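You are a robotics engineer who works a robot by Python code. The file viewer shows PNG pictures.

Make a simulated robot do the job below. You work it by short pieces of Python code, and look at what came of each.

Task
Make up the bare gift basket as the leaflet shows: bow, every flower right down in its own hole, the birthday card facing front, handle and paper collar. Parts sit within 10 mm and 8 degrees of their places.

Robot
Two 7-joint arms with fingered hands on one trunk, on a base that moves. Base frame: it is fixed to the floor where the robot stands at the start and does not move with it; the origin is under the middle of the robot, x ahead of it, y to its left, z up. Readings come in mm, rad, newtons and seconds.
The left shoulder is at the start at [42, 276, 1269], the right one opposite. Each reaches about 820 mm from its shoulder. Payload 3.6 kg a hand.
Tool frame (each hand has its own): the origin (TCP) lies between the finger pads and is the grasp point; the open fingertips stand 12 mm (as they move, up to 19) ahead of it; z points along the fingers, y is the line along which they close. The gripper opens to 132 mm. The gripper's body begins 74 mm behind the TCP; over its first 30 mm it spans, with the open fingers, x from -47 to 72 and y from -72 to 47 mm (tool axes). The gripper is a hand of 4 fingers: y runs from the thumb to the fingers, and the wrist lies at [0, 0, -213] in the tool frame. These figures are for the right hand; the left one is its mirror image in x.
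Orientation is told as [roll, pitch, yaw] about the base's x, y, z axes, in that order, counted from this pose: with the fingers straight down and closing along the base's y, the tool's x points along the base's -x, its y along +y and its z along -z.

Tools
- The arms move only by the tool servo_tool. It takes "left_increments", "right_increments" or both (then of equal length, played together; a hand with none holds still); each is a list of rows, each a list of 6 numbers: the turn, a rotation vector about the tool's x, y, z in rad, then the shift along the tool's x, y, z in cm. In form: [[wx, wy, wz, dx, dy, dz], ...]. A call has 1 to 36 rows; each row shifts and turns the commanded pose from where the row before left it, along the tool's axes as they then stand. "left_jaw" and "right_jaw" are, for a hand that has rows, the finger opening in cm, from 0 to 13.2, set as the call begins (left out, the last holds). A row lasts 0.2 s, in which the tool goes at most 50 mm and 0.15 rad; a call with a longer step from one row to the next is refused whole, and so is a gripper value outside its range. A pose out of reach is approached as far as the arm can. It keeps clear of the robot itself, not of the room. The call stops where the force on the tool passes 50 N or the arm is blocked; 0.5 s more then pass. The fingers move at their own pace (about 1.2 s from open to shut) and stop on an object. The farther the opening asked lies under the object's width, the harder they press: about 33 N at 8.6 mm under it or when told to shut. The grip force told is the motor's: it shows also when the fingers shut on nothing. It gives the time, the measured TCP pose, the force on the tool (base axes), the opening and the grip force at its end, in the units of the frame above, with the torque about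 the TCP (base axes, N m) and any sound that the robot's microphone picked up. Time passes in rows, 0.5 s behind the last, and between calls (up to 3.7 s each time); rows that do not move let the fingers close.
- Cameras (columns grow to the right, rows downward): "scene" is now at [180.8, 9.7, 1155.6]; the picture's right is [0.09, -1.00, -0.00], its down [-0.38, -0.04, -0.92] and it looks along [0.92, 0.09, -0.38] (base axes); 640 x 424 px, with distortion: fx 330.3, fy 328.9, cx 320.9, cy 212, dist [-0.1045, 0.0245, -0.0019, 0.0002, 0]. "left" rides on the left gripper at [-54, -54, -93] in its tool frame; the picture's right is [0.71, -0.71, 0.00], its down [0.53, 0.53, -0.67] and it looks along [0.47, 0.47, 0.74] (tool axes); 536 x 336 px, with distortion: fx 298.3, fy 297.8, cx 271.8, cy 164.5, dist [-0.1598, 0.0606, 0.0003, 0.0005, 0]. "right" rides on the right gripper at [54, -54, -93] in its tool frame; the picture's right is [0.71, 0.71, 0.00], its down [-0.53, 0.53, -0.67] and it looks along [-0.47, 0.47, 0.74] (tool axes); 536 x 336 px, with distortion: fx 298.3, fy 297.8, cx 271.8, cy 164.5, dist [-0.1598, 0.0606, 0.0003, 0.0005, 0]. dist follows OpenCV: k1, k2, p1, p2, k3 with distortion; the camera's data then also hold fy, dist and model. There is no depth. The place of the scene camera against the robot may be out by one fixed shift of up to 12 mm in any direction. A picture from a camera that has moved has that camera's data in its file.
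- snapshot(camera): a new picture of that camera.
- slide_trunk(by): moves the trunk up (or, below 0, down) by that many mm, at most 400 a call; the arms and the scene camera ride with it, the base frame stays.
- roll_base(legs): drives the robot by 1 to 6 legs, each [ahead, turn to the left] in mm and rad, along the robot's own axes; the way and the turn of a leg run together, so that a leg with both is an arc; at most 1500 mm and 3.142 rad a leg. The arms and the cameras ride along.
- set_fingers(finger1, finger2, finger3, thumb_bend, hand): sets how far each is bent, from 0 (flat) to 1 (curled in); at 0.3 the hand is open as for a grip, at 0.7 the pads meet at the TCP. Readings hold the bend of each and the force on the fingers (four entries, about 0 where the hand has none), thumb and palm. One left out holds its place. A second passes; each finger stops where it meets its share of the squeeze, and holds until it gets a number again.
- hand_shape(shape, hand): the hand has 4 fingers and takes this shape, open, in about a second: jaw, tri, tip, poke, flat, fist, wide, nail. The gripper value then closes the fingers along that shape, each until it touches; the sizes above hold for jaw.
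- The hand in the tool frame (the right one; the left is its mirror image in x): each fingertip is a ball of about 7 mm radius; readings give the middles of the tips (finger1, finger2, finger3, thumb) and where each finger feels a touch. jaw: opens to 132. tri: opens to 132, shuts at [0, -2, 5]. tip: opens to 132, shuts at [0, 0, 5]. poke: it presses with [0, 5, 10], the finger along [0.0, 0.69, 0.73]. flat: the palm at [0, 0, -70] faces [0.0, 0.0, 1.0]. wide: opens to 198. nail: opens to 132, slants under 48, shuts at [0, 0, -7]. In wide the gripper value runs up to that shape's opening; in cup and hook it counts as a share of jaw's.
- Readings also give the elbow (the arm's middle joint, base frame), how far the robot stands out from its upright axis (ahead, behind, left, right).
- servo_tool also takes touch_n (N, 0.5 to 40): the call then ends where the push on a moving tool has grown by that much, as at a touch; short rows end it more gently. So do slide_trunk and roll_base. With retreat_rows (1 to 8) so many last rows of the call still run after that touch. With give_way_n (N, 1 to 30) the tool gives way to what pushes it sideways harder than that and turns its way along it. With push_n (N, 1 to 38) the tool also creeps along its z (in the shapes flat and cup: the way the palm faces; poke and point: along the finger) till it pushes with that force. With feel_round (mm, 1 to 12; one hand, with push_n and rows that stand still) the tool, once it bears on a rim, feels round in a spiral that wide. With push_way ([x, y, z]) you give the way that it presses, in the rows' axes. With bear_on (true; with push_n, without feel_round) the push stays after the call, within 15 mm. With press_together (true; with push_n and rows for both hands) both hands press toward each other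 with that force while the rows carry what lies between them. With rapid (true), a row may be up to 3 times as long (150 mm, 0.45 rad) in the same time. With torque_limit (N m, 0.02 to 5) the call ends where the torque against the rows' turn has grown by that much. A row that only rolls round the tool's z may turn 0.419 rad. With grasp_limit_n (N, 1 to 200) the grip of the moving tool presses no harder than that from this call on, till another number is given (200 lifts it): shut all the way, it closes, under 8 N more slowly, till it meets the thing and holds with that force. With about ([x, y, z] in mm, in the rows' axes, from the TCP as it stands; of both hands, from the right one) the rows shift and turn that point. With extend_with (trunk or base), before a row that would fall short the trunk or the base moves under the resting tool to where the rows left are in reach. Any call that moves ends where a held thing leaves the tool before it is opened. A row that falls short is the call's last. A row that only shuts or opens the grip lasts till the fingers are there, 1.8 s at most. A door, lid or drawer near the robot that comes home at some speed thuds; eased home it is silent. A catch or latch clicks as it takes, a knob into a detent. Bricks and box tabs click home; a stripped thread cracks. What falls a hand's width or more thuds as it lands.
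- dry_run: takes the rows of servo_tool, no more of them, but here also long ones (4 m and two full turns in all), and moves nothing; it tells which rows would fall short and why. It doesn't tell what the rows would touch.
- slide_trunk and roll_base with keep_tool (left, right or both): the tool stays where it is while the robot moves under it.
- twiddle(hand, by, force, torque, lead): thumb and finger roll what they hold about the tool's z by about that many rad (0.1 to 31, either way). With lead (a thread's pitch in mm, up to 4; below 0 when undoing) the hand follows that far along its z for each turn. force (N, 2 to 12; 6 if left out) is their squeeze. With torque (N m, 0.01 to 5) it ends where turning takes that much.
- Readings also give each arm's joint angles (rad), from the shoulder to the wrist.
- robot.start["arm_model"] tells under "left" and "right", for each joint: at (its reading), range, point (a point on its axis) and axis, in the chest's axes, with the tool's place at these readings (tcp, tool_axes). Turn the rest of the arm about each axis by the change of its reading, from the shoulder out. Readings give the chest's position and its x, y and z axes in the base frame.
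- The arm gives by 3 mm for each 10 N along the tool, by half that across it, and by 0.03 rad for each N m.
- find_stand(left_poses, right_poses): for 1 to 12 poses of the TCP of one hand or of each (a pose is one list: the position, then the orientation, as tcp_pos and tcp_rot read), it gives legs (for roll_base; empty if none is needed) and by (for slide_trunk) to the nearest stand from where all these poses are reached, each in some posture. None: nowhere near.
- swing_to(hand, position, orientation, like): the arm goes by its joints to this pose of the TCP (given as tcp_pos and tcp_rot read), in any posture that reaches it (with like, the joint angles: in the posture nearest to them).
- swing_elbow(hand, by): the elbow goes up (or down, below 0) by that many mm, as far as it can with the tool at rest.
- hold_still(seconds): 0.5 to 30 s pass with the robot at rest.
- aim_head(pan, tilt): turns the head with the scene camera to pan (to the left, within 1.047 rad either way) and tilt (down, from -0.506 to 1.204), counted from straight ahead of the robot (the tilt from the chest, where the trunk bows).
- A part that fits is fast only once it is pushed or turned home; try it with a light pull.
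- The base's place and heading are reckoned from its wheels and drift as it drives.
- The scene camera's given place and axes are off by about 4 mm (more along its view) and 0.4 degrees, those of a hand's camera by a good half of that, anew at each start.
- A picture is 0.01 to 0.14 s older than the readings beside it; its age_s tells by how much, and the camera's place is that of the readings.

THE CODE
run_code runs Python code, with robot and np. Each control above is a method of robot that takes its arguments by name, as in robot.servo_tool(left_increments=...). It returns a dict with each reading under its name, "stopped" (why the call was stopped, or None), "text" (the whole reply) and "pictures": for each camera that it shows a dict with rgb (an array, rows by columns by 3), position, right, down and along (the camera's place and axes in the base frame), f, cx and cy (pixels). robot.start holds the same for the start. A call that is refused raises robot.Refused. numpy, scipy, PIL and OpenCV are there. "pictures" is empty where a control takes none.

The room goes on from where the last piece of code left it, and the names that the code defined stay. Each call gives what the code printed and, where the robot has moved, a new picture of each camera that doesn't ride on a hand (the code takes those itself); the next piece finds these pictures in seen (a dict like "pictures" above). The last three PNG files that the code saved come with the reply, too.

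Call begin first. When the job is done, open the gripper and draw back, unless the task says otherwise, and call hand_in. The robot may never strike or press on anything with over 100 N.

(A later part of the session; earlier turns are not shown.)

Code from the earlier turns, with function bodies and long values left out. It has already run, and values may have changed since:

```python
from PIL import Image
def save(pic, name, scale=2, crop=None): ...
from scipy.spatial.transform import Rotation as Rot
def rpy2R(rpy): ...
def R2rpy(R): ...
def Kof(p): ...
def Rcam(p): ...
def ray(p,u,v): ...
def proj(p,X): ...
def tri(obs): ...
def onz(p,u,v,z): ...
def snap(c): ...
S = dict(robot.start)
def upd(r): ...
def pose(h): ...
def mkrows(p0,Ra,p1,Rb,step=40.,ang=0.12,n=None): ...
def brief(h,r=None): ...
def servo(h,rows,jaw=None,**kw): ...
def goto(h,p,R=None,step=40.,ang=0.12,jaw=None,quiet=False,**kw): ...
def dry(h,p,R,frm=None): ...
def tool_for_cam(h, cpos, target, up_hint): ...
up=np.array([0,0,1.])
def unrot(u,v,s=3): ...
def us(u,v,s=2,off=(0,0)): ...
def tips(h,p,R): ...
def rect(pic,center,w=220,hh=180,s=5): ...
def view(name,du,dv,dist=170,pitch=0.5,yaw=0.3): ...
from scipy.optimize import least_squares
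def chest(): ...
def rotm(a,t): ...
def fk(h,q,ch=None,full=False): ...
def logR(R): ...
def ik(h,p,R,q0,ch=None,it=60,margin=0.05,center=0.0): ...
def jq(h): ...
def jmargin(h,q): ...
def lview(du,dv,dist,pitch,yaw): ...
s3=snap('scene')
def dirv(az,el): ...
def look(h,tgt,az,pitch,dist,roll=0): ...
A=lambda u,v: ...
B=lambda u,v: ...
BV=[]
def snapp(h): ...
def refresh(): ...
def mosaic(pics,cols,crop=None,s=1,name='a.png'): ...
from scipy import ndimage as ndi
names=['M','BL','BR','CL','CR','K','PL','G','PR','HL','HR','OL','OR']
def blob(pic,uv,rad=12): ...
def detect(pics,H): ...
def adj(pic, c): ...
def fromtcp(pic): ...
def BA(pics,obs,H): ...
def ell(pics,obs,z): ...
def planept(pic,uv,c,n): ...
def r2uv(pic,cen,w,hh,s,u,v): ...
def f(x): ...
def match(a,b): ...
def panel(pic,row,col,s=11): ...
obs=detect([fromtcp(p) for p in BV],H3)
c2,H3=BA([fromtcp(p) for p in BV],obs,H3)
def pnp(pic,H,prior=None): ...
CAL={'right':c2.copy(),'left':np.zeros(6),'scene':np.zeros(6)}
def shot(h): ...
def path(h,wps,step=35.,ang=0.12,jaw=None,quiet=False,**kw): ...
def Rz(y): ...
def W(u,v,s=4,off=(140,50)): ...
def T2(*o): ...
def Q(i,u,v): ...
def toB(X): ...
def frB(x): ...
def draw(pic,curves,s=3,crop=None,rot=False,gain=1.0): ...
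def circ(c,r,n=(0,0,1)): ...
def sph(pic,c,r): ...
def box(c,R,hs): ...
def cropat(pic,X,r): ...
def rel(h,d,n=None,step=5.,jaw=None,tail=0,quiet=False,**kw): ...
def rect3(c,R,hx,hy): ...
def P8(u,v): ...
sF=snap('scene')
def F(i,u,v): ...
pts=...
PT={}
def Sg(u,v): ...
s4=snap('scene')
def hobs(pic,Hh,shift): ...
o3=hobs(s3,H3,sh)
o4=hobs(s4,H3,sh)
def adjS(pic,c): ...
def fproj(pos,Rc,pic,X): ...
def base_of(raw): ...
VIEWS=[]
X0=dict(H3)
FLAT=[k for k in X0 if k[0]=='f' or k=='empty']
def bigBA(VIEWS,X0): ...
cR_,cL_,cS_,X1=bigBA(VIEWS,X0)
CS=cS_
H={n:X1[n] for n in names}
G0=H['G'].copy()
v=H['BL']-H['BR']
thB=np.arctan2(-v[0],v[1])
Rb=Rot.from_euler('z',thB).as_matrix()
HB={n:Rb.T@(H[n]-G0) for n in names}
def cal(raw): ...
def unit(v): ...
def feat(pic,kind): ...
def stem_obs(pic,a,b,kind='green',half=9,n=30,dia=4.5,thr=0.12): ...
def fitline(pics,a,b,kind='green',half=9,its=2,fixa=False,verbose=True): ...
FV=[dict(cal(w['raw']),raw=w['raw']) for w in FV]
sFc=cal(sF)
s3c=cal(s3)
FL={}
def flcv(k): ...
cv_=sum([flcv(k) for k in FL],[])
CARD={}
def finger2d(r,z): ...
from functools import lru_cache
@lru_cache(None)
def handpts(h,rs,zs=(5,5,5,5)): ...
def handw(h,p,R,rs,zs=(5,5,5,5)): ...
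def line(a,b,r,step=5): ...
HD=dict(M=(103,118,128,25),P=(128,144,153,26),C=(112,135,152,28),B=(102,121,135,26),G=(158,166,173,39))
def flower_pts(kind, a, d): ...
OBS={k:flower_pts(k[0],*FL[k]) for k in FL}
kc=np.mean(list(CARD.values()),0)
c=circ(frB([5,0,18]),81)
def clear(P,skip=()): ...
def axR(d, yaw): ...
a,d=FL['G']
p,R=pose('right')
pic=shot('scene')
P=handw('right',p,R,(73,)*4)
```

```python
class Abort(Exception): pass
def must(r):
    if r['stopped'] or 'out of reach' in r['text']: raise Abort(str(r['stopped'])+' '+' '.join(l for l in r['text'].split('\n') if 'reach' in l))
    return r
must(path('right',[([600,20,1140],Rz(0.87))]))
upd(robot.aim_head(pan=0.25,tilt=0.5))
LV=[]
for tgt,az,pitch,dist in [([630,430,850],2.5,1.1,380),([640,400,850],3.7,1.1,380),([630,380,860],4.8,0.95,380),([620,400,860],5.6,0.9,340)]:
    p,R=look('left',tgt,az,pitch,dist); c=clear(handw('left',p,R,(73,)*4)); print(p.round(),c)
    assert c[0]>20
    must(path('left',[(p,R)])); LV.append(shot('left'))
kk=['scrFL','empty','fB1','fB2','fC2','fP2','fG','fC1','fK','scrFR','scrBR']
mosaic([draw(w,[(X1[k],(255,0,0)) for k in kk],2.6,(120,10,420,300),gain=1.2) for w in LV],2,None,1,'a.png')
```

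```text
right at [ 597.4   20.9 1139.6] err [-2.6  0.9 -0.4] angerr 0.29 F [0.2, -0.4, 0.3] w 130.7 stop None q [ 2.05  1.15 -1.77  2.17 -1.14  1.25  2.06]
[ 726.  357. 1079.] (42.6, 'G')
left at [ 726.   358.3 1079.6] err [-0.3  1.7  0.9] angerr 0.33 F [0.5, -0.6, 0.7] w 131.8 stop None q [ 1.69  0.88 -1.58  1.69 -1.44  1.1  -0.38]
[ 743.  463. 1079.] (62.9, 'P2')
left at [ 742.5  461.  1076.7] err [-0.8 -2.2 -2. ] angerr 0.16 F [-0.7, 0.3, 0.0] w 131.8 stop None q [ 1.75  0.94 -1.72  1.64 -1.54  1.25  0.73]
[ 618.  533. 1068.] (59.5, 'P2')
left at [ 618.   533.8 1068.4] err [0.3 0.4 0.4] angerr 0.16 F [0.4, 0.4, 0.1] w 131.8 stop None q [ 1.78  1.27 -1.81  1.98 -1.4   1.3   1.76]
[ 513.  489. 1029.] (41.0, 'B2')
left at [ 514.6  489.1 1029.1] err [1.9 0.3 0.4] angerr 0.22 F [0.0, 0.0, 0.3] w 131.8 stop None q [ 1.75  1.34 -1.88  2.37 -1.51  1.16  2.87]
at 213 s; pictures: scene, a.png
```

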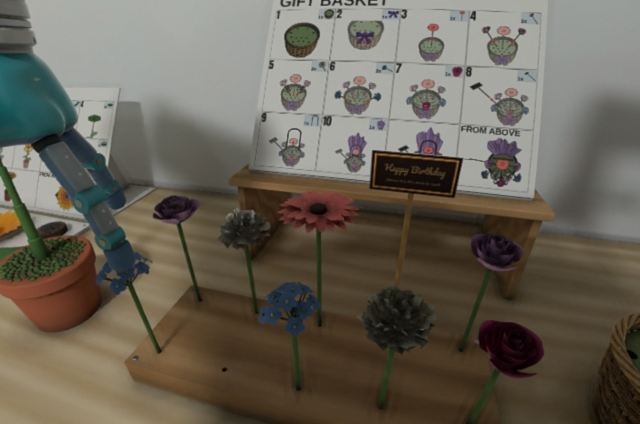

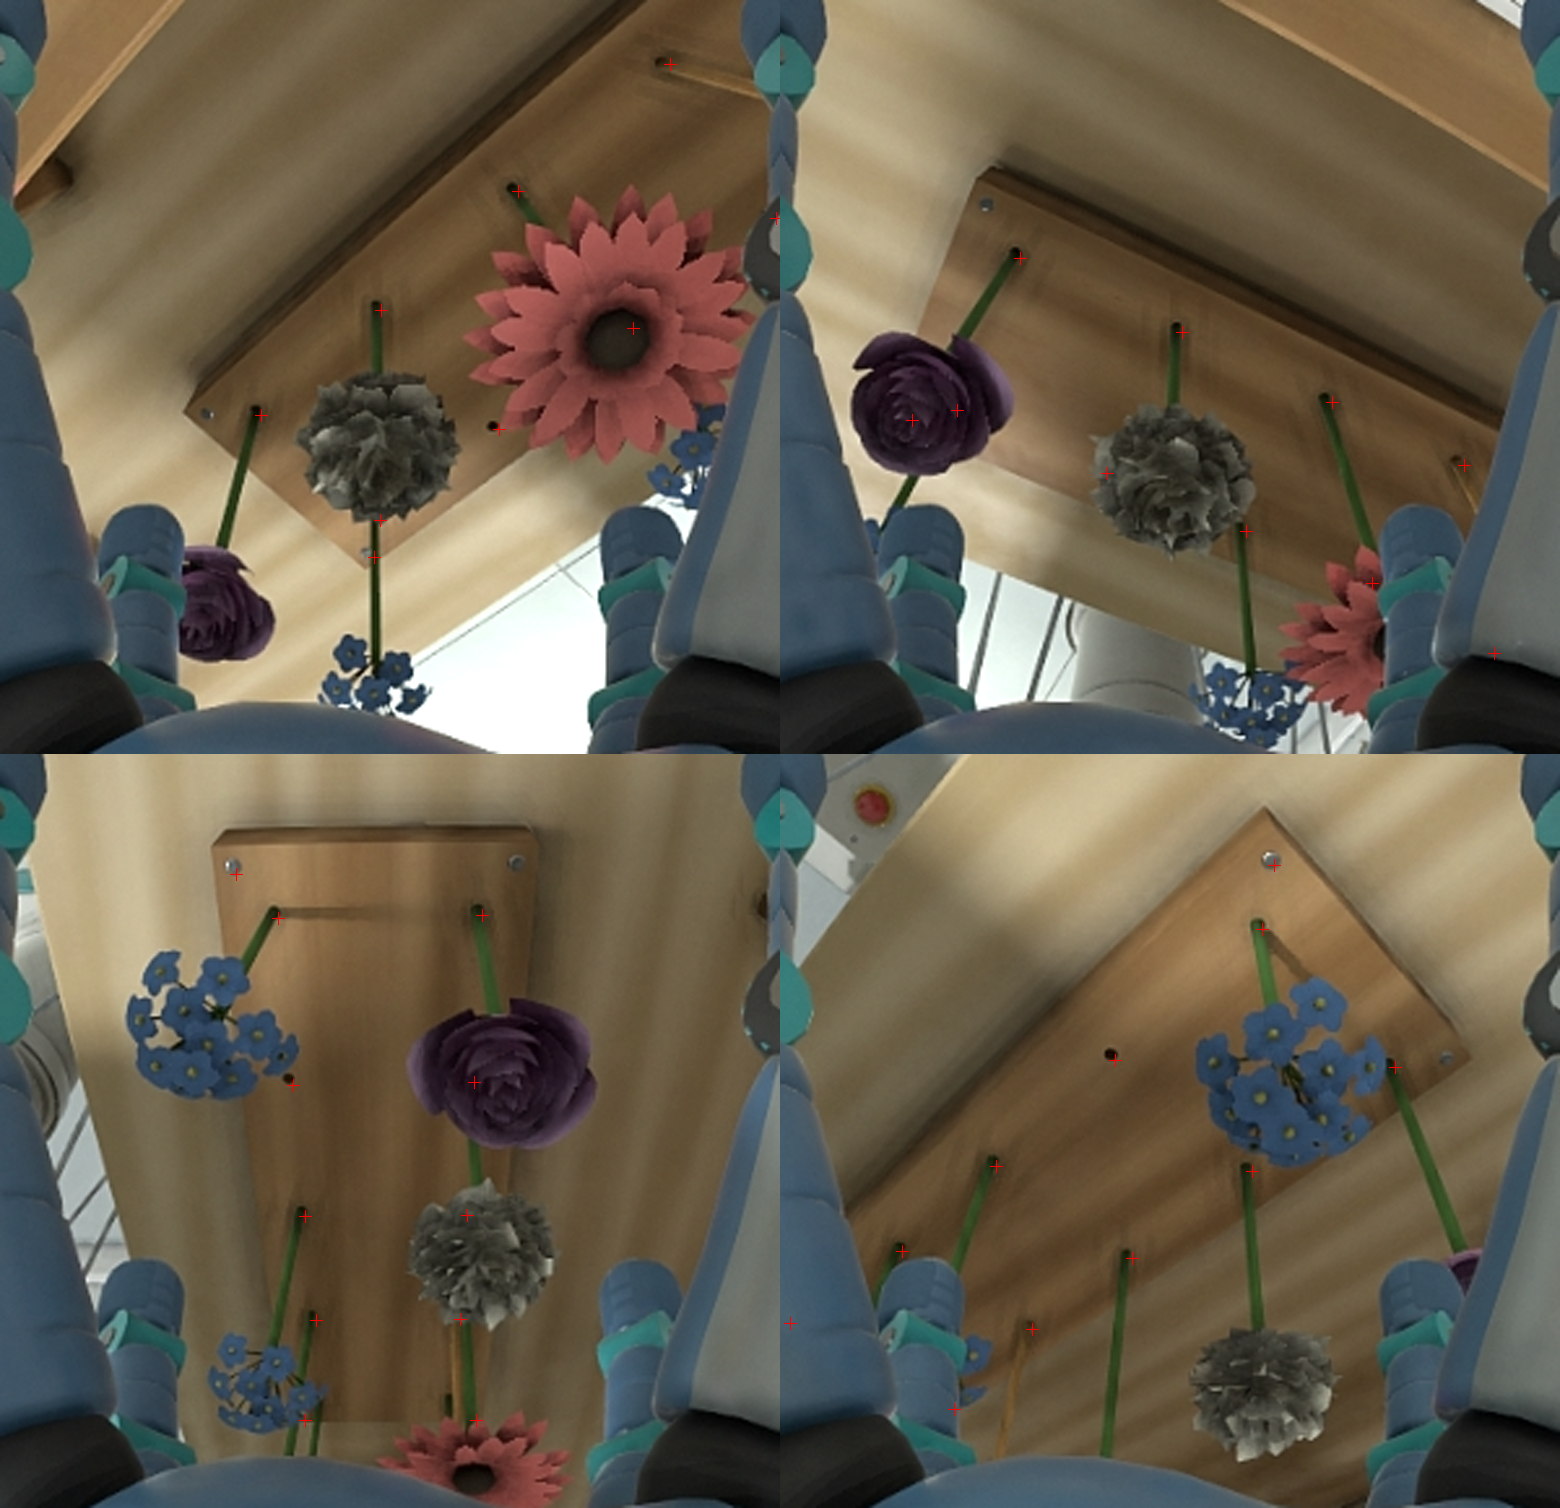

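```python
LO=[dict(fK=(661,63),fG=(513,189),fC2=(376,306),fP2=(256,411),empty=(493,426),scrFL=(367,553),scrBL=(207,413),hG=(617,340)),
dict(fP2=(1015,253),fC2=(1177,328),fG=(1326,398),fK=(1457,460),scrBL=(986,204),fB1=(1240,527)),
dict(scrFL=(233,866),scrBL=(516,862),fB2=(274,912),fP2=(477,910),empty=(289,1078),fB1=(301,1212),fC1=(312,1316),hG=(473,1477)),
dict(scrFL=(1270,859),fB2=(1257,925),empty=(1111,1054),fB1=(992,1162),fC1=(899,1248),fG=(1127,1254),fC2=(1246,1168),fP2=(1389,1064),scrBL=(1445,1057))]
for i,(w,d) in enumerate(zip(LV,LO)):
    VIEWS.append((w['raw'],{k:(np.array(us(u-780*(i%2),v-754*(i//2),2.6,(120,10))),0.6) for k,(u,v) in d.items()}))
X1['scrBL']=np.array([675,517,837.])
cR_,cL_,cS_,X1=bigBA(VIEWS,X1)
CAL['right']=cR_;CAL['left']=cL_;CS=cS_
H={n:X1[n] for n in names}; G0=H['G'].copy(); print(G0,X1['hG'],X1['fG'])
def recal(w): return dict(cal(w['raw']),raw=w['raw'])
LV=[recal(w) for w in LV]; FV=[recal(w) for w in FV]; sFc=cal(sF); s3c=cal(s3)
for k,L_ in dict(M=85,P1=115,C1=95,B1=90,G=140,C2=95,P2=115,B2=90).items():
    a=X1['f'+k]; b=a+FL[k][1]*L_
    a,b=fitline([FV[2],sFc,s3c]+LV+([FV[0]] if k in('M','P1','C1','B1') else []),a,b,half=7,fixa=True,its=2); FL[k]=(a,unit(b-a)); print(k,a.round(1),unit(b-a))
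    OBS[k]=flower_pts(k[0],*FL[k])
```

```text
rms 0.29031310559025664 
R [ 0.     0.001  0.006 -2.662  0.069 -3.598] 
L [ 0.002  0.002 -0.     1.499  2.407 -1.973] 
S [ 0.003  0.003 -0.005 -1.996 -1.001 -1.238  3.412  3.231  6.601]
[[ 1.2 -0.4 -0.4 -0.2 -0.2  0.2]
 [ 0.4  0.2  0.5  0.2 -0.1  0.5]
 [-0.1 -0.1 -0.3 -0.2  0.  -0.3]
 [-0.3 -0.5 -0.3 -0.2  0.3  0.3]
 [-0.3  0.2 -0.3  0.1  0.2 -0.2]
 [-0.1 -0.2  1.2 -0.  -0.   0. ]
 [ 0.3  0.2  1.1  0.2  0.  -0.2]
 [ 0.1  0.4  0.1 -0.2 -0.2  0.2]
 [-0.7 -0.2 -0.7 -0.2  0.5  0.2]
 [ 0.4  0.3 -0.1  0.1 -0.7 -0.2]
 [-1.  -0.1 -0.4 -0.   0.5  0. ]
 [-0.3 -0.4  0.5  0.   0.1 -0.3]
 [-0.4  0.2  0.   0.1  0.1 -0.2]
 [ 1.3  0.1  0.1 -0.3 -0.5 -0.1]
 [-0.4  0.4 -0.2  0.4  0.  -0. ]
 [-0.1  0.3  0.6 -0.1 -0.1 -0.1]
 [-0.   1.1  0.1  0.2  0.1  0. ]
 [ 0.3 -1.2 -1.1 -0.2 -0.1  0. ]
 [ 0.1 -0.1 -0.3 -0.  -0.  -0.1]
 [-0.1  0.1  0.1  0.1  0.   0.2]
 [-0.3  0.   0.1 -0.   0.4 -0.2]
 [ 0.6  0.3  0.   0.1 -0.2 -0. ]]
[671.711 -62.432 878.653] [ 668.92   326.582 1004.715] [676.397 326.899 836.226]
  n [4, 30, 30, 24, 0, 16, 0, 30] rms 0.5
M [602.3 149.5 836. ] [-0.036 -0.003  0.999]
  n [27, 30, 18, 0, 0, 0, 1, 30] rms 0.87
P1 [692.5 157.6 836.2] [-0.041  0.001  0.999]
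  n [23, 30, 30, 2, 0, 23, 14, 16] rms 0.61
C1 [594.  233.5 836.1] [-0.036  0.001  0.999]
  n [23, 30, 18, 0, 30, 30, 25, 21] rms 0.52
B1 [585.8 318.2 836.3] [-0.036 -0.003  0.999]
  n [26, 28, 25, 12, 25, 12, 26] rms 0.49
G [675.3 326.7 836.2] [-0.038 -0.004  0.999]
  n [30, 30, 0, 24, 24, 12, 30] rms 0.67
C2 [668.1 411.8 836. ] [-0.044 -0.01   0.999]
  n [26, 30, 0, 29, 25, 28, 30] rms 0.42
P2 [660.  496.4 836.1] [-0.04  -0.007  0.999]
  n [10, 30, 0, 28, 10, 23, 25] rms 0.68
B2 [570.2 487.7 836. ] [-0.034 -0.003  0.999]
at 213 s; pictures: none, as the robot has not moved
```

```python
p,R=look('left',[669,326,985],5.45,0.35,320); print(p,clear(handw('left',p,R,(73,)*4)),ik('left',p,R,jq('left')))
must(path('left',[(p,R)]))
a,d=FL['G']; RG=axR(d,0.09+np.pi/4)
pg=a+d*(166+3)
servo('right',[[0]*6],9.6)
must(path('right',[([640,200,1130],RG),(pg+d*110,RG)]))
must(path('right',[(pg+d*35,RG)],step=15))
pr=shot('right'); pl=shot('left'); ps_=shot('scene')
P=handw('right',*pose('right'),(55,)*4); print(clear(P,['G']))
save(pr,'a.png',2.5); save(np.rot90(pl['rgb'],2).copy(),'b.png',2.5)
```

```text
[ 543.33   465.97  1049.232] (52.3, 'B2') (array([ 2.185,  1.48 , -2.516,  2.463, -1.825,  0.424,  2.764]), np.float64(1.940096037544542), np.float64(0.004402200165148018))
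left at [ 542.9  465.9 1049.2] err [-0.4 -0.1 -0. ] angerr 0.08 F [-0.1, -0.8, 0.0] w 131.8 stop None q [ 1.61  1.64 -1.82  2.5  -1.78  0.69  2.68]
right at [ 665.7  324.2 1116.9] err [ 1.  -1.5  1.9] angerr 0.11 F [1.3, 0.7, -0.8] w 95.8 stop None q [ 1.97  0.12 -1.58  1.03 -1.13  1.4   2.02]
right at [ 666.4  328.5 1040.1] err [-1.2  2.5  0.1] angerr 0.16 F [-0.2, -0.6, 0.2] w 95.8 stop None q [ 1.86  0.06 -1.66  1.03 -1.2   1.28  2.04]
(28.3, 'K')
at 221 s; pictures: scene, a.png, b.png
```

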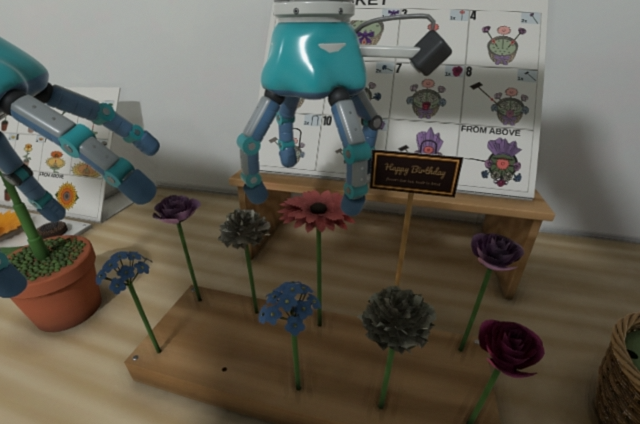

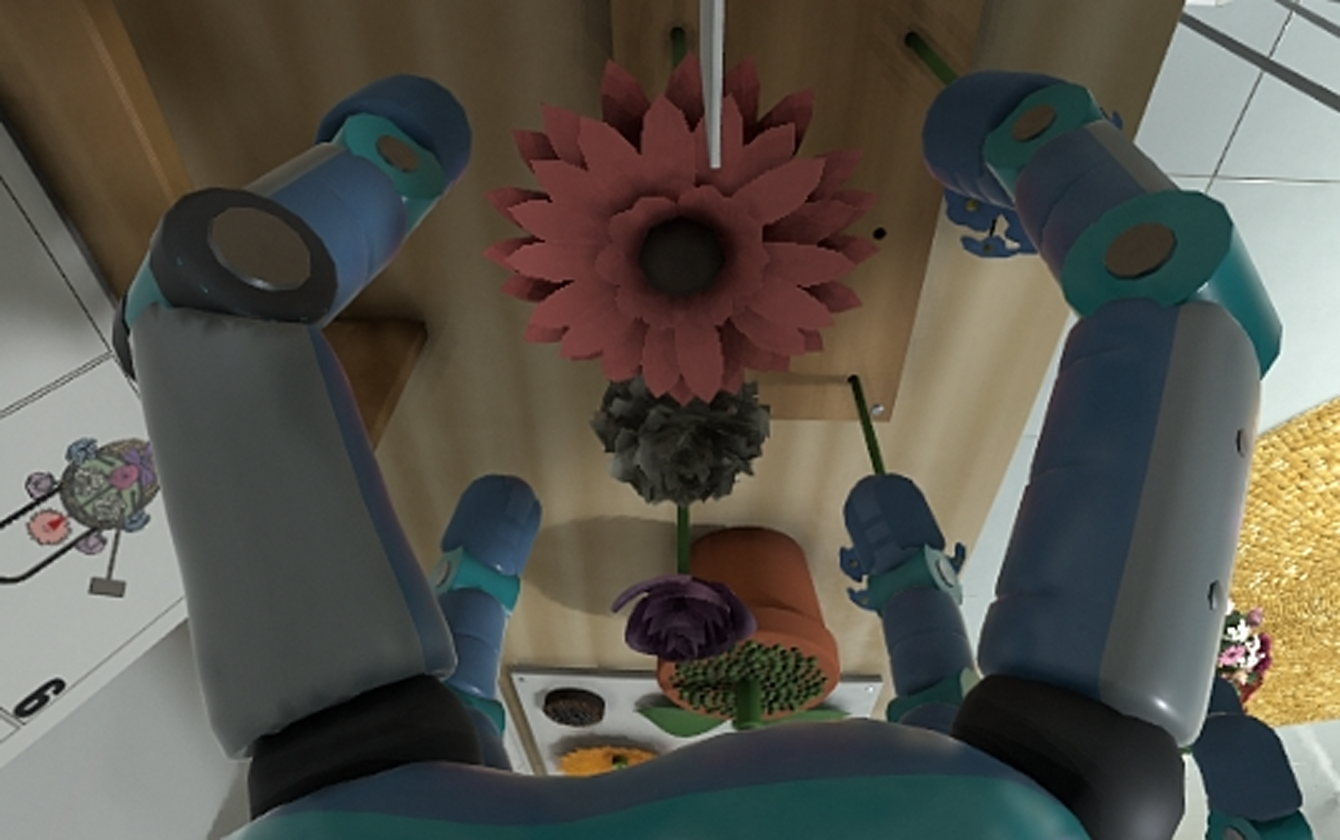

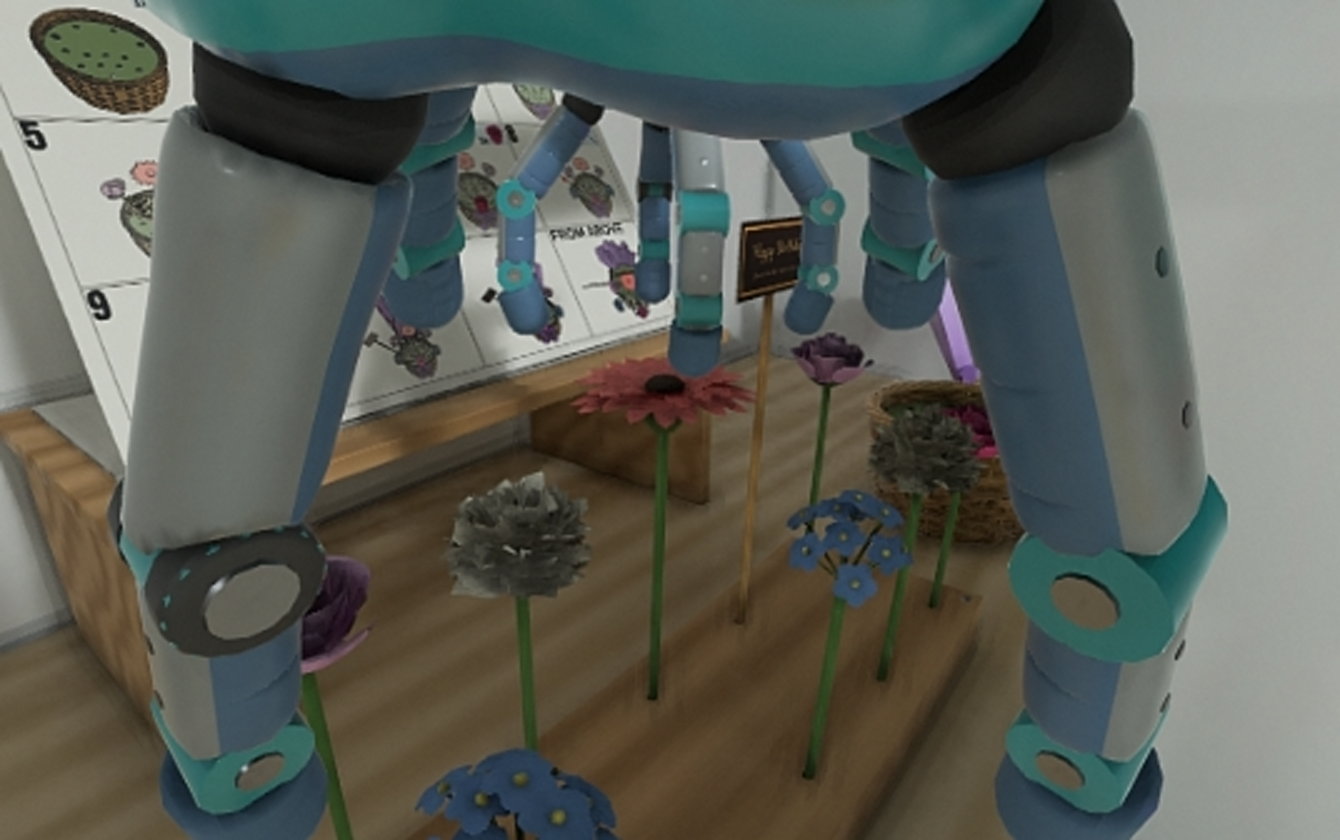

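```python
p,R=pose('right'); tgt=a+d*167
must(rel('right',(tgt-p)*[0.6,0.6,1],step=4,touch_n=2.5))
r=servo('right',[[0]*6]*10,0.0,grasp_limit_n=8); brief('right'); print(S['right_fingertips'],S['right_finger forces']); print([l for l in r['text'].split('\n') if 'touch' in l or 'feel' in l])
pr=shot('right'); pl=shot('left')
save(pr,'a.png',2.5); save(np.rot90(pl['rgb'],2).copy(),'b.png',4,(160,50,380,290))
```

```text
right moved [  1.3  -1.2 -36.8] at [ 667.5  327.4 1003.4] F [0.0, -0.6, 0.3] ff [0.0, 0.0, 0.1, 0.0, 0.1, 0.0] w 95.8 g 0.0 stop None
right pos [ 667.2  327.6 1003. ] rot [-0.025 -0.027  0.877] F [-0.4, -0.4, -0.2] w 61.7 g 8.1 stopped: None
[[34.7, -0.3, 5.4], [0.2, 34.4, 5.3], [-36.1, 0.0, 6.1], [-0.3, -38.5, 5.1]] [5.0, 4.6, 5.2, 0.1, 6.5, 0.0]
['right_touch: [[33.9, -0.5, -0.1], [-1.2, 33.2, -1.0], [-35.5, 0.6, -1.1], [0.9, -37.9, -0.9]]']
at 228 s; pictures: scene, a.png, b.png
```

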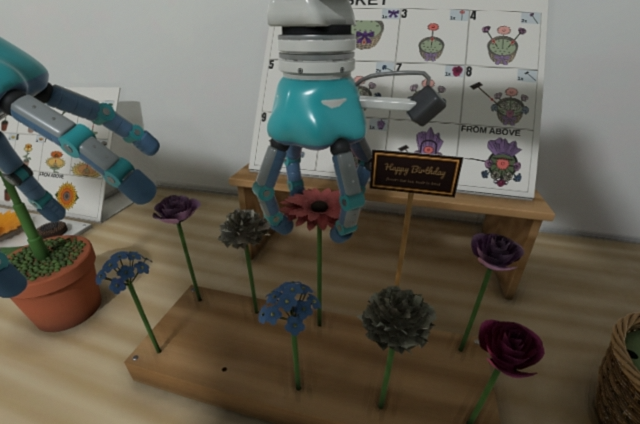

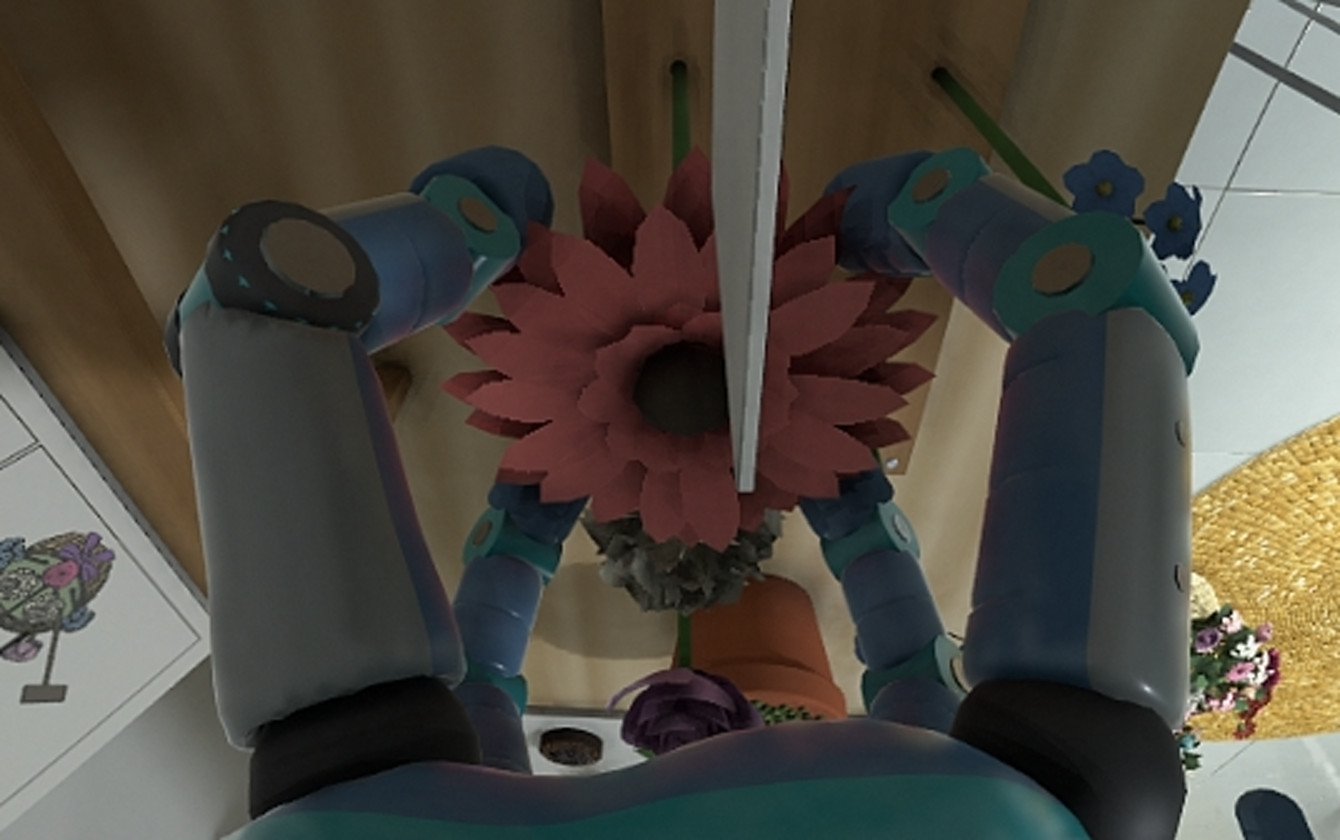

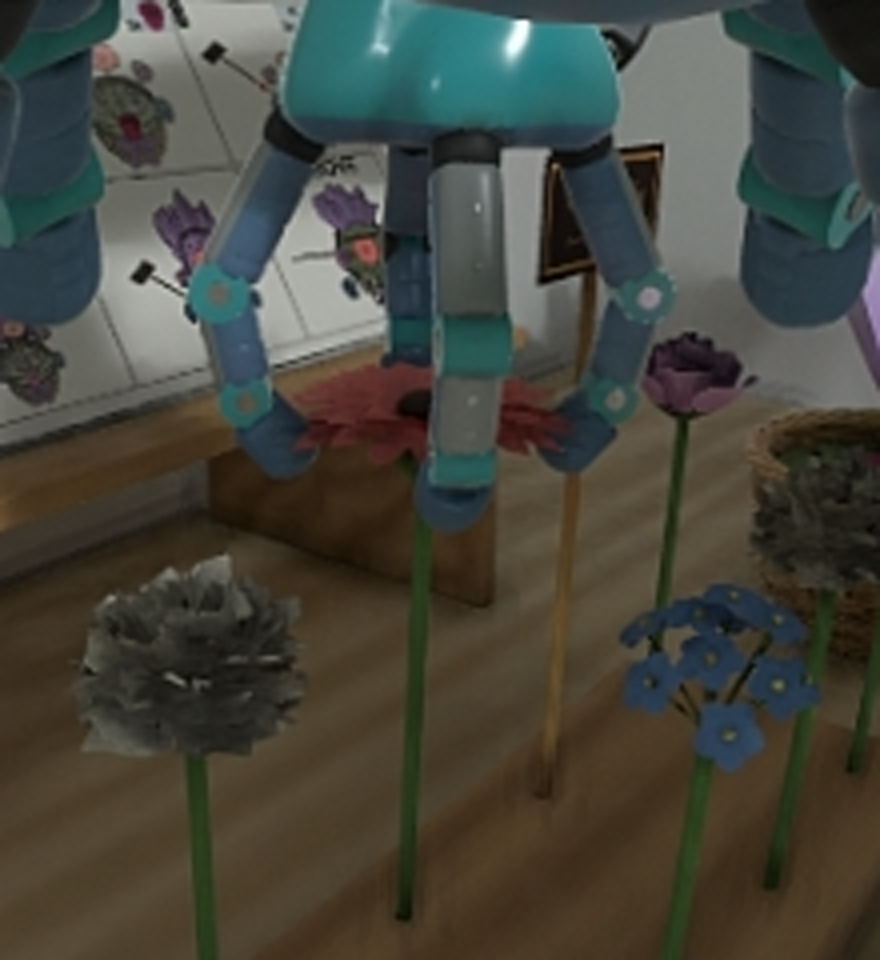

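```python
def touchinfo(h,r): return [l for l in r['text'].split('\n') if l.startswith(h+'_touch')]
servo('right',[[0]*6]*8,9.0); brief('right')
rel('right',[0.5,-0.5,5],step=3,tail=1)
r=servo('right',[[0]*6]*10,0.0,grasp_limit_n=10); brief('right'); print(S['right_fingertips'],S['right_finger forces'],touchinfo('right',r))
pr=shot('right'); pl=shot('left')
save(pr,'a.png',2.5); save(np.rot90(pl['rgb'],2).copy(),'b.png',4,(160,50,380,290))
```

```text
right pos [ 667.2  327.6 1003.1] rot [-0.024 -0.029  0.875] F [-0.4, 0.1, -0.1] w 88.0 g 0.2 stopped: None
right moved [ 0.3 -1.5  4.3] at [ 667.5  326.1 1007.4] F [-0.3, 1.2, 0.2] ff [0.1, 0.0, 0.1, 0.0, 0.0, 0.0] w 88.0 g 0.1 stop None
right pos [ 667.8  326.1 1007.1] rot [-0.024 -0.029  0.875] F [0.7, 1.1, 0.2] w 65.1 g 10.1 stopped: None
[[39.5, 0.6, 4.5], [0.7, 39.1, 5.0], [-38.9, -0.5, 5.3], [-0.2, -38.8, 5.5]] [8.1, 8.2, 8.6, 0.0, 8.8, 0.0] ['right_touch: [[34.4, -1.2, 6.3], [0.0, 34.7, 5.3], [-35.4, 1.2, 5.0], [1.5, -35.2, 4.5]]']
at 236 s; pictures: scene, a.png, b.png
```

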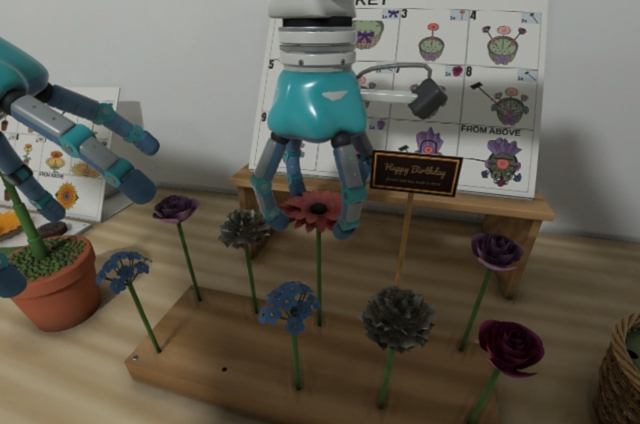

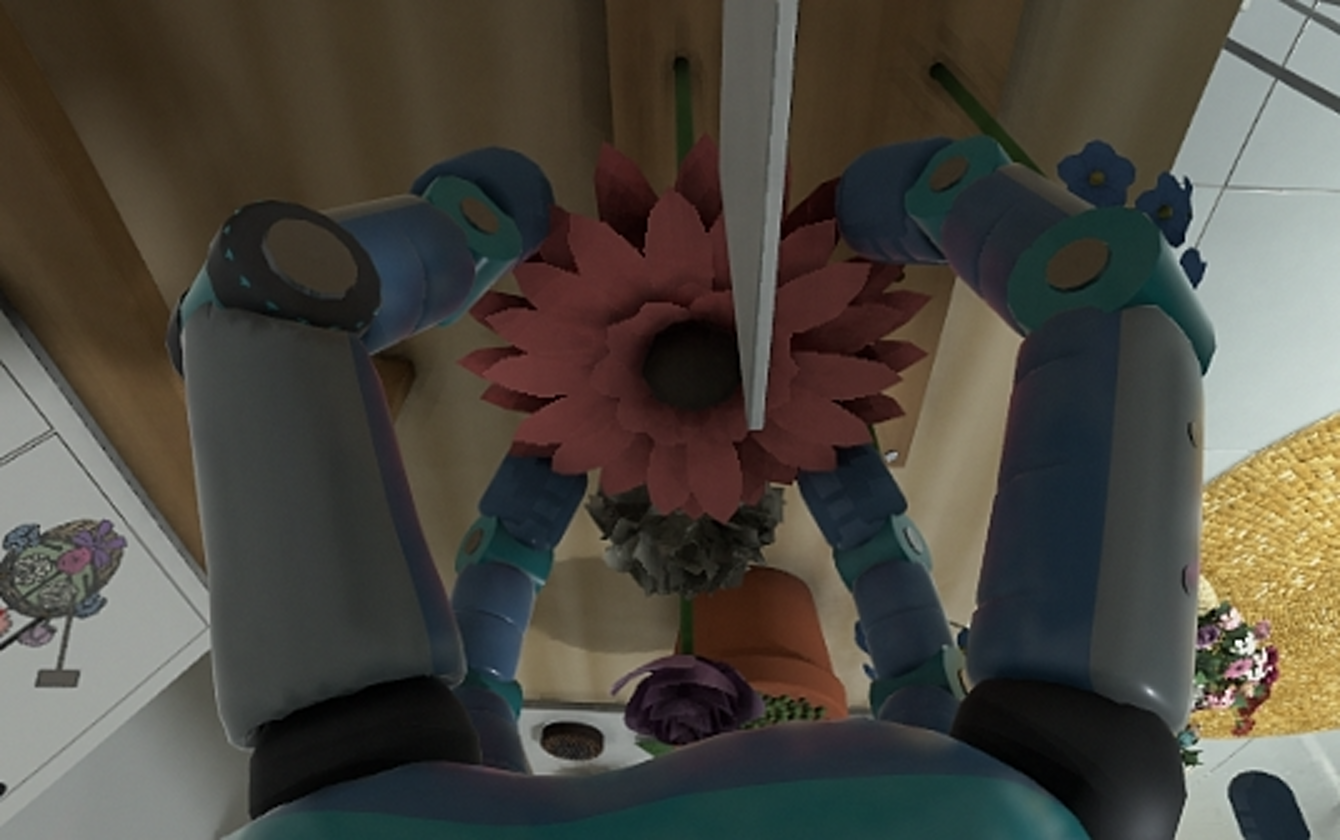

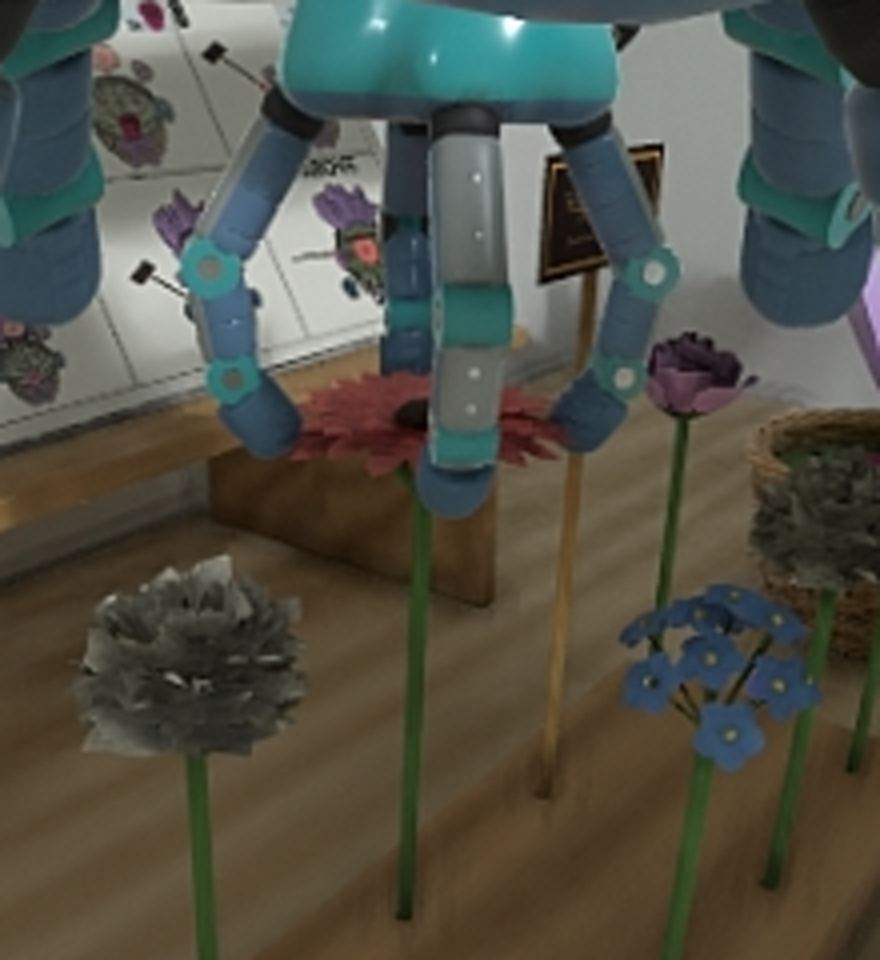

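```python
must(rel('right',d*15,step=3,tail=1))
must(rel('right',d*45,step=5,tail=1))
upd(robot.aim_head(pan=0.3,tilt=0.6))
def shots(*hs):
    refresh(); out=[]
    for h in hs: raw=snapp(h); out.append(dict(cal(raw),raw=raw))
    return out
V=shots('right','left','scene'); p,R=pose('right')
A_,B_=fitline(V,p+R@[0,0,60],p+R@[0,0,190],half=8)
ds=unit(B_-A_); print(R.T@(A_-p),R.T@(B_-p))
def ticks(A,ds,ls): return [(A+ds*l,(255,0,0)) for l in ls]
tip0=A_+ds*145
mosaic([draw(w,ticks(A_,ds,[125,135,145,155]),8,cropat(w,tip0,35),gain=1.3) for w in V],3,None,1,'a.png')
```

```text
right moved [ 1.3  0.4 14.5] at [ 669.1  326.6 1021.6] F [-0.3, 0.2, -0.7] ff [8.3, 8.3, 8.6, 0.0, 8.9, 0.1] w 65.1 g 10.2 stop None
right moved [-3.4  0.3 45.4] at [ 665.7  326.9 1067. ] F [-0.1, -0.3, -0.7] ff [8.2, 8.4, 8.6, 0.0, 8.8, 0.0] w 65.1 g 9.8 stop None
  n [23, 30, 27] rms 0.32
[-0.197 -1.324 60.   ] [ -0.228  -1.708 190.   ]
at 241 s; pictures: scene, a.png
```

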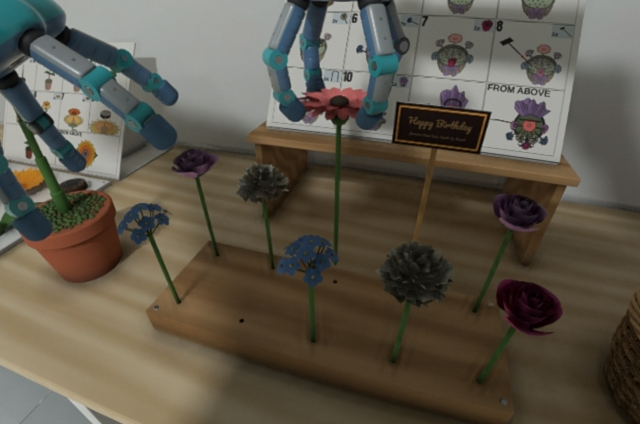

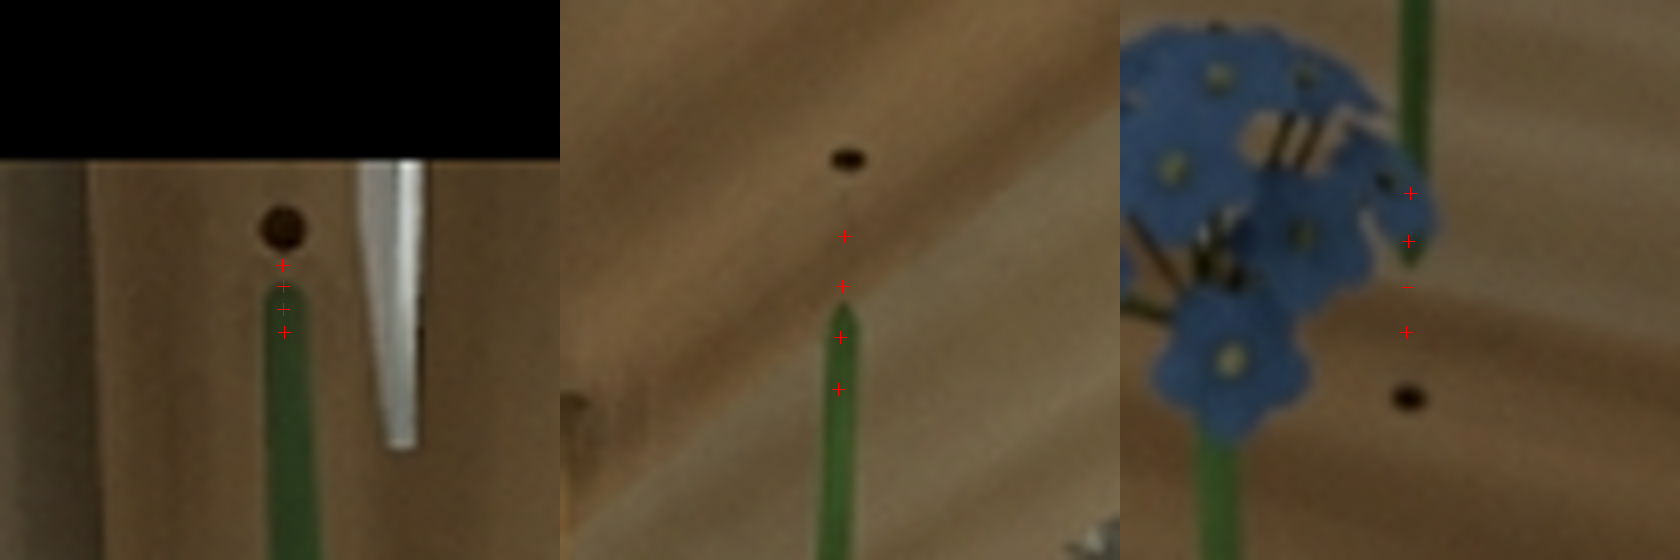

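```python
HELD={}
def sethold(h,kind,A,ds,tipl):
    p,R=pose(h); tip=A+ds*tipl; HELD[h]=dict(kind=kind,tip=R.T@(tip-p),ax=R.T@ds); print('held',HELD[h])
def heldpts(h,p,R):
    k=HELD[h]; tip=p+R@k['tip']; d=-(R@k['ax'])
    return np.vstack([line(tip,tip+d*31,2.5),flower_pts(k['kind'],tip+d*30.5,d)])
def checkpath(h,wps,rs,skip=(),held=True,zs=(5,5,5,5),start=None,q0=None):
    p0,Ra=start or pose(h); q=jq(h) if q0 is None else q0; out=[]
    for p,R in wps:
        p=np.array(p,float); rv=logR(Ra.T@R); n=int(max(2,np.linalg.norm(p-p0)/12,np.linalg.norm(rv)/0.08)); worst=(999,''); we=0; jm=9
        for t in np.linspace(0,1,n+1)[1:]:
            pp=p0+t*(p-p0); RR=Ra@Rot.from_rotvec(rv*t).as_matrix(); P=handw(h,pp,RR,rs,zs)
            if held and h in HELD: P=np.vstack([P,heldpts(h,pp,RR)])
            worst=min(worst,clear(P,skip)); q,e1,e2=ik(h,pp,RR,q,it=25,margin=0.02); we=max(we,e1); jm=min(jm,jmargin(h,q).min())
        W_=fk(h,q,full=True)[2]
        print('  ',p.round(),worst,'ikerr',round(we,1),'jm',round(jm,2),'q',q.round(2),'wrist',W_[5].round()); out.append((worst[0],we)); p0,Ra=p,R
    return out
def holeaxis(n): return unit(H[n]-(G0-[0,0,60]))
def align(h,R,d):
    # least turn of R so that the held stem points along -d
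    a=R@HELD[h]['ax']; v=np.cross(a,-d); s=np.linalg.norm(v)
    return R if s<1e-9 else Rot.from_rotvec(v/s*np.arctan2(s,-a@d)).as_matrix()@R
def tcp_for(h,R,tip): return np.array(tip)-R@HELD[h]['tip']
sethold('right','G',A_,ds,141.5); del OBS['G']
RI=align('right',Rz(0.09+np.pi/4),up)
p,R=pose('right')
wps=[([662,326,1130],RI),([632,320,1215],RI),([625,130,1215],RI),([660,-55,1180],RI),(tcp_for('right',RI,H['G']+up*15),RI)]
res=checkpath('right',wps,(39,)*4)
```

```text
held {'kind': 'G', 'tip': array([ -0.23 ,  -1.742, 201.499]), 'ax': array([-0.   , -0.003,  1.   ])}
   [ 662.  326. 1130.] (9.3, 'K') ikerr 0.0 jm 0.49 q [ 1.98  0.11 -1.56  0.97 -1.09  1.45  1.99] wrist [ 663.  326. 1343.]
   [ 632.  320. 1215.] (39.9, 'B1') ikerr 0.0 jm 0.44 q [ 2.11  0.19 -1.48  1.03 -1.01  1.57  2.04] wrist [ 633.  320. 1428.]
   [ 625.  130. 1215.] (33.0, 'K') ikerr 0.0 jm 0.45 q [ 2.03  0.82 -1.49  1.78 -1.04  1.49  2.11] wrist [ 626.  130. 1428.]
   [ 660.  -55. 1180.] (51.5, 'P1') ikerr 0.0 jm 0.5 q [ 1.86  1.32 -1.56  1.95 -1.16  1.5   1.75] wrist [ 661.  -55. 1393.]
   [ 671.  -62. 1095.] (65.5, 'rim') ikerr 0.0 jm 0.53 q [ 1.71  1.28 -1.64  1.98 -1.31  1.33  1.76] wrist [ 671.  -62. 1308.]
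at 241 s; pictures: none, as the robot has not moved
```

```python
def setcamhold(h,pic,A,ds,tipl):
    Rc=Rcam(pic); HELD[h]['tipc']=Rc.T@(A+ds*tipl-pic['position']); HELD[h]['axc']=Rc.T@ds
setcamhold('right',V[0],A_,ds,141.5)
must(path('right',wps[:2],step=20)); must(path('right',wps[2:4],step=25)); must(path('right',wps[4:],step=12))
upd(robot.aim_head(pan=-0.75,tilt=0.6))
FREE=list(names)
def pnp2(pic,rad=None,hide=(),verbose=True):
    cur=pic
    for it in range(2):
        ob=[]
        for n in FREE:
            if n in hide: continue
            uv=proj(cur,H[n])[0]; w=9*pic['f']/((H[n]-pic['position'])@pic['along'])
            b=blob(cur,uv,rad=rad or max(7,w*0.8))
            if b is None: continue
            dia={'HL':12.6,'HR':12.6}.get(n,9.2); e=abs(unit(H[n]-pic['position'])[2]); area=np.pi*(w*dia/9/2)**2*e
            if 0.72<b[2]/area<1.4: ob.append((n,b[0]))
        if not ob: print('no holes'); return pic
        s=least_squares(lambda x: np.concatenate([(proj(adj(pic,x),H[n])[0]-uv)/0.25 for n,uv in ob]+[x[:3]/0.003,x[3:]/1.5]),np.zeros(6),x_scale=[.01]*3+[1]*3,loss='soft_l1',f_scale=1.5)
        cur=adj(pic,s.x)
    if verbose: print('  pnp',pic.get('hand','scene'),[n for n,_ in ob],'rms px',(np.sqrt(np.mean(s.fun[:-6]**2))*0.25).round(2),'shift',(cur['position']-pic['position']).round(1))
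    return cur
def tipnow(h,pic): Rc=Rcam(pic); return pic['position']+Rc@HELD[h]['tipc'],Rc@HELD[h]['axc']
def report(n,tip,ds):
    d=holeaxis(n); v=tip-H[n]; lat=v-d*(v@d); print('tip above hole',round(v@d,1),'lateral',lat.round(1),'angle err',round(np.degrees(np.arccos(-ds@d)),1)); return v@d,lat
def showins(V,n,tip,ds,name='a.png',r=40,s=8):
    d=holeaxis(n); cv_=[(tip,(255,0,0)),(tip-ds*15,(255,0,0)),(tip-ds*40,(255,0,0)),(H[n],(255,255,0)),(H[n]+d*((tip-H[n])@d),(0,255,255))]
    mosaic([draw(w,cv_,s,cropat(w,H[n]+d*8,r),gain=1.8,rot='hand' in w) for w in V],len(V),None,1,name)
V=[pnp2(w) for w in shots('right','scene')]
tip,ds=tipnow('right',V[0]); hgt,lat=report('G',tip,ds); showins(V,'G',tip,ds)
```

```text
right at [ 633.5  318.9 1214.9] err [ 1.5 -1.1 -0.1] angerr 0.32 F [0.8, 0.4, -0.1] w 65.1 stop None q [ 2.12  0.2  -1.48  1.04 -1.01  1.57  2.04]
right at [ 657.9  -54.1 1180.6] err [-2.1  0.9  0.6] angerr 0.2 F [0.2, 0.1, 0.1] w 65.0 stop None q [ 1.83  1.32 -1.51  1.96 -1.16  1.53  1.76]
right at [ 670.3  -62.7 1093.9] err [-0.4 -0.9 -1.3] angerr 0.19 F [-0.6, -0.3, 0.7] w 64.8 stop None q [ 1.66  1.29 -1.57  1.98 -1.33  1.37  1.76]
  pnp right ['BL', 'CL', 'OL'] rms px 0.21 shift [0.8 1.4 0.4]
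  pnp scene ['M', 'BR', 'CL', 'CR', 'K', 'PL', 'PR'] rms px 0.11 shift [0.1 0.2 0.1]
tip above hole 14.2 lateral [0.6 0.9 0. ] angle err 0.1
at 251 s; pictures: scene, a.png
```

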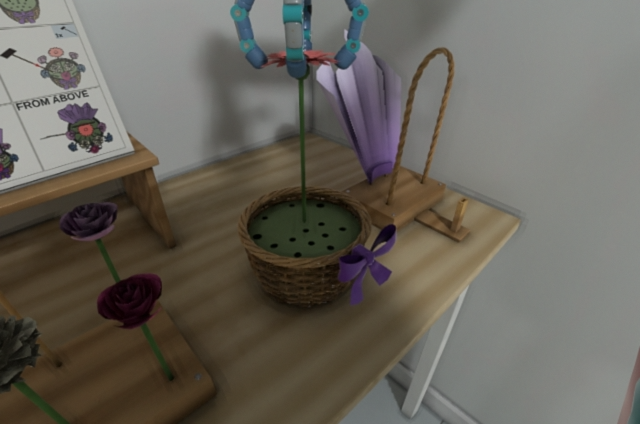

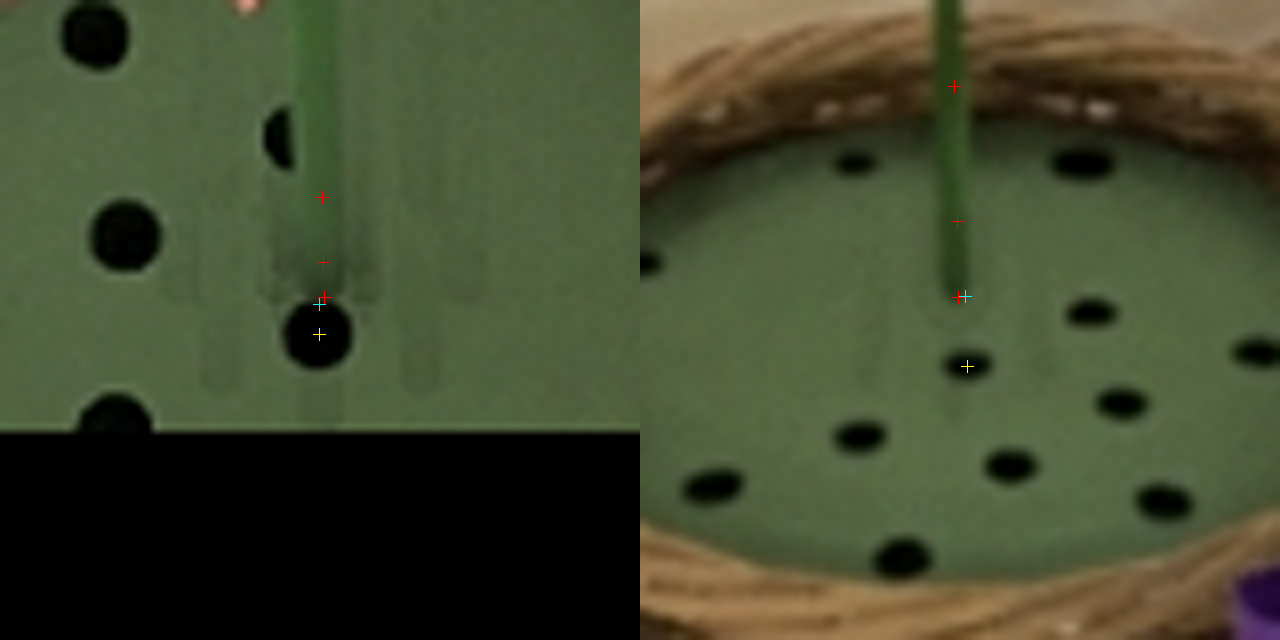

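```python
d=holeaxis('G')
rel('right',-lat*1.1-d*8,step=4,tail=1)
r=rel('right',-d*56,step=3,touch_n=3.0)
FREE.remove('G')
V=[pnp2(w) for w in shots('right','scene')]; brief('right'); print(S['right_fingertips'])
tip,ds=tipnow('right',V[0]); hgt,lat=report('G',tip,ds); showins(V,'G',tip,ds,r=60,s=6)
```

```text
right moved [ 1.1  0.2 -7.8] at [ 671.3  -62.5 1086.3] F [-0.3, -0.4, -0.5] ff [8.6, 9.0, 9.5, 0.0, 8.7, 0.0] w 64.4 g 10.0 stop None
right moved [ -2.1  -2.1 -41.2] at [ 669.2  -64.6 1045.1] F [0.1, 0.2, 1.2] ff [8.2, 8.3, 9.4, 0.0, 9.1, 0.0] w 64.7 g 10.4 stop stopped in row 17 (right hand): the force on the tool changed by as much as was asked; the commanded pose now lies on the row's line, as far along as the tool got
  pnp right ['M', 'CL'] rms px 0.16 shift [1.9 1.6 0.1]
  pnp scene ['M', 'BR', 'CL', 'CR', 'K', 'PL', 'PR'] rms px 0.11 shift [0.1 0.1 0.1]
right pos [ 669.3  -64.7 1045. ] rot [0.004 0.003 0.877] F [0.8, -0.9, 1.4] w 64.7 g 9.9 stopped: None
[[39.5, 0.6, 4.5], [0.7, 39.1, 5.0], [-38.9, -0.5, 5.3], [-0.2, -38.8, 5.5]]
tip above hole -35.2 lateral [ 0.2 -0.9  0. ] angle err 0.1
at 257 s; pictures: scene, a.png
```

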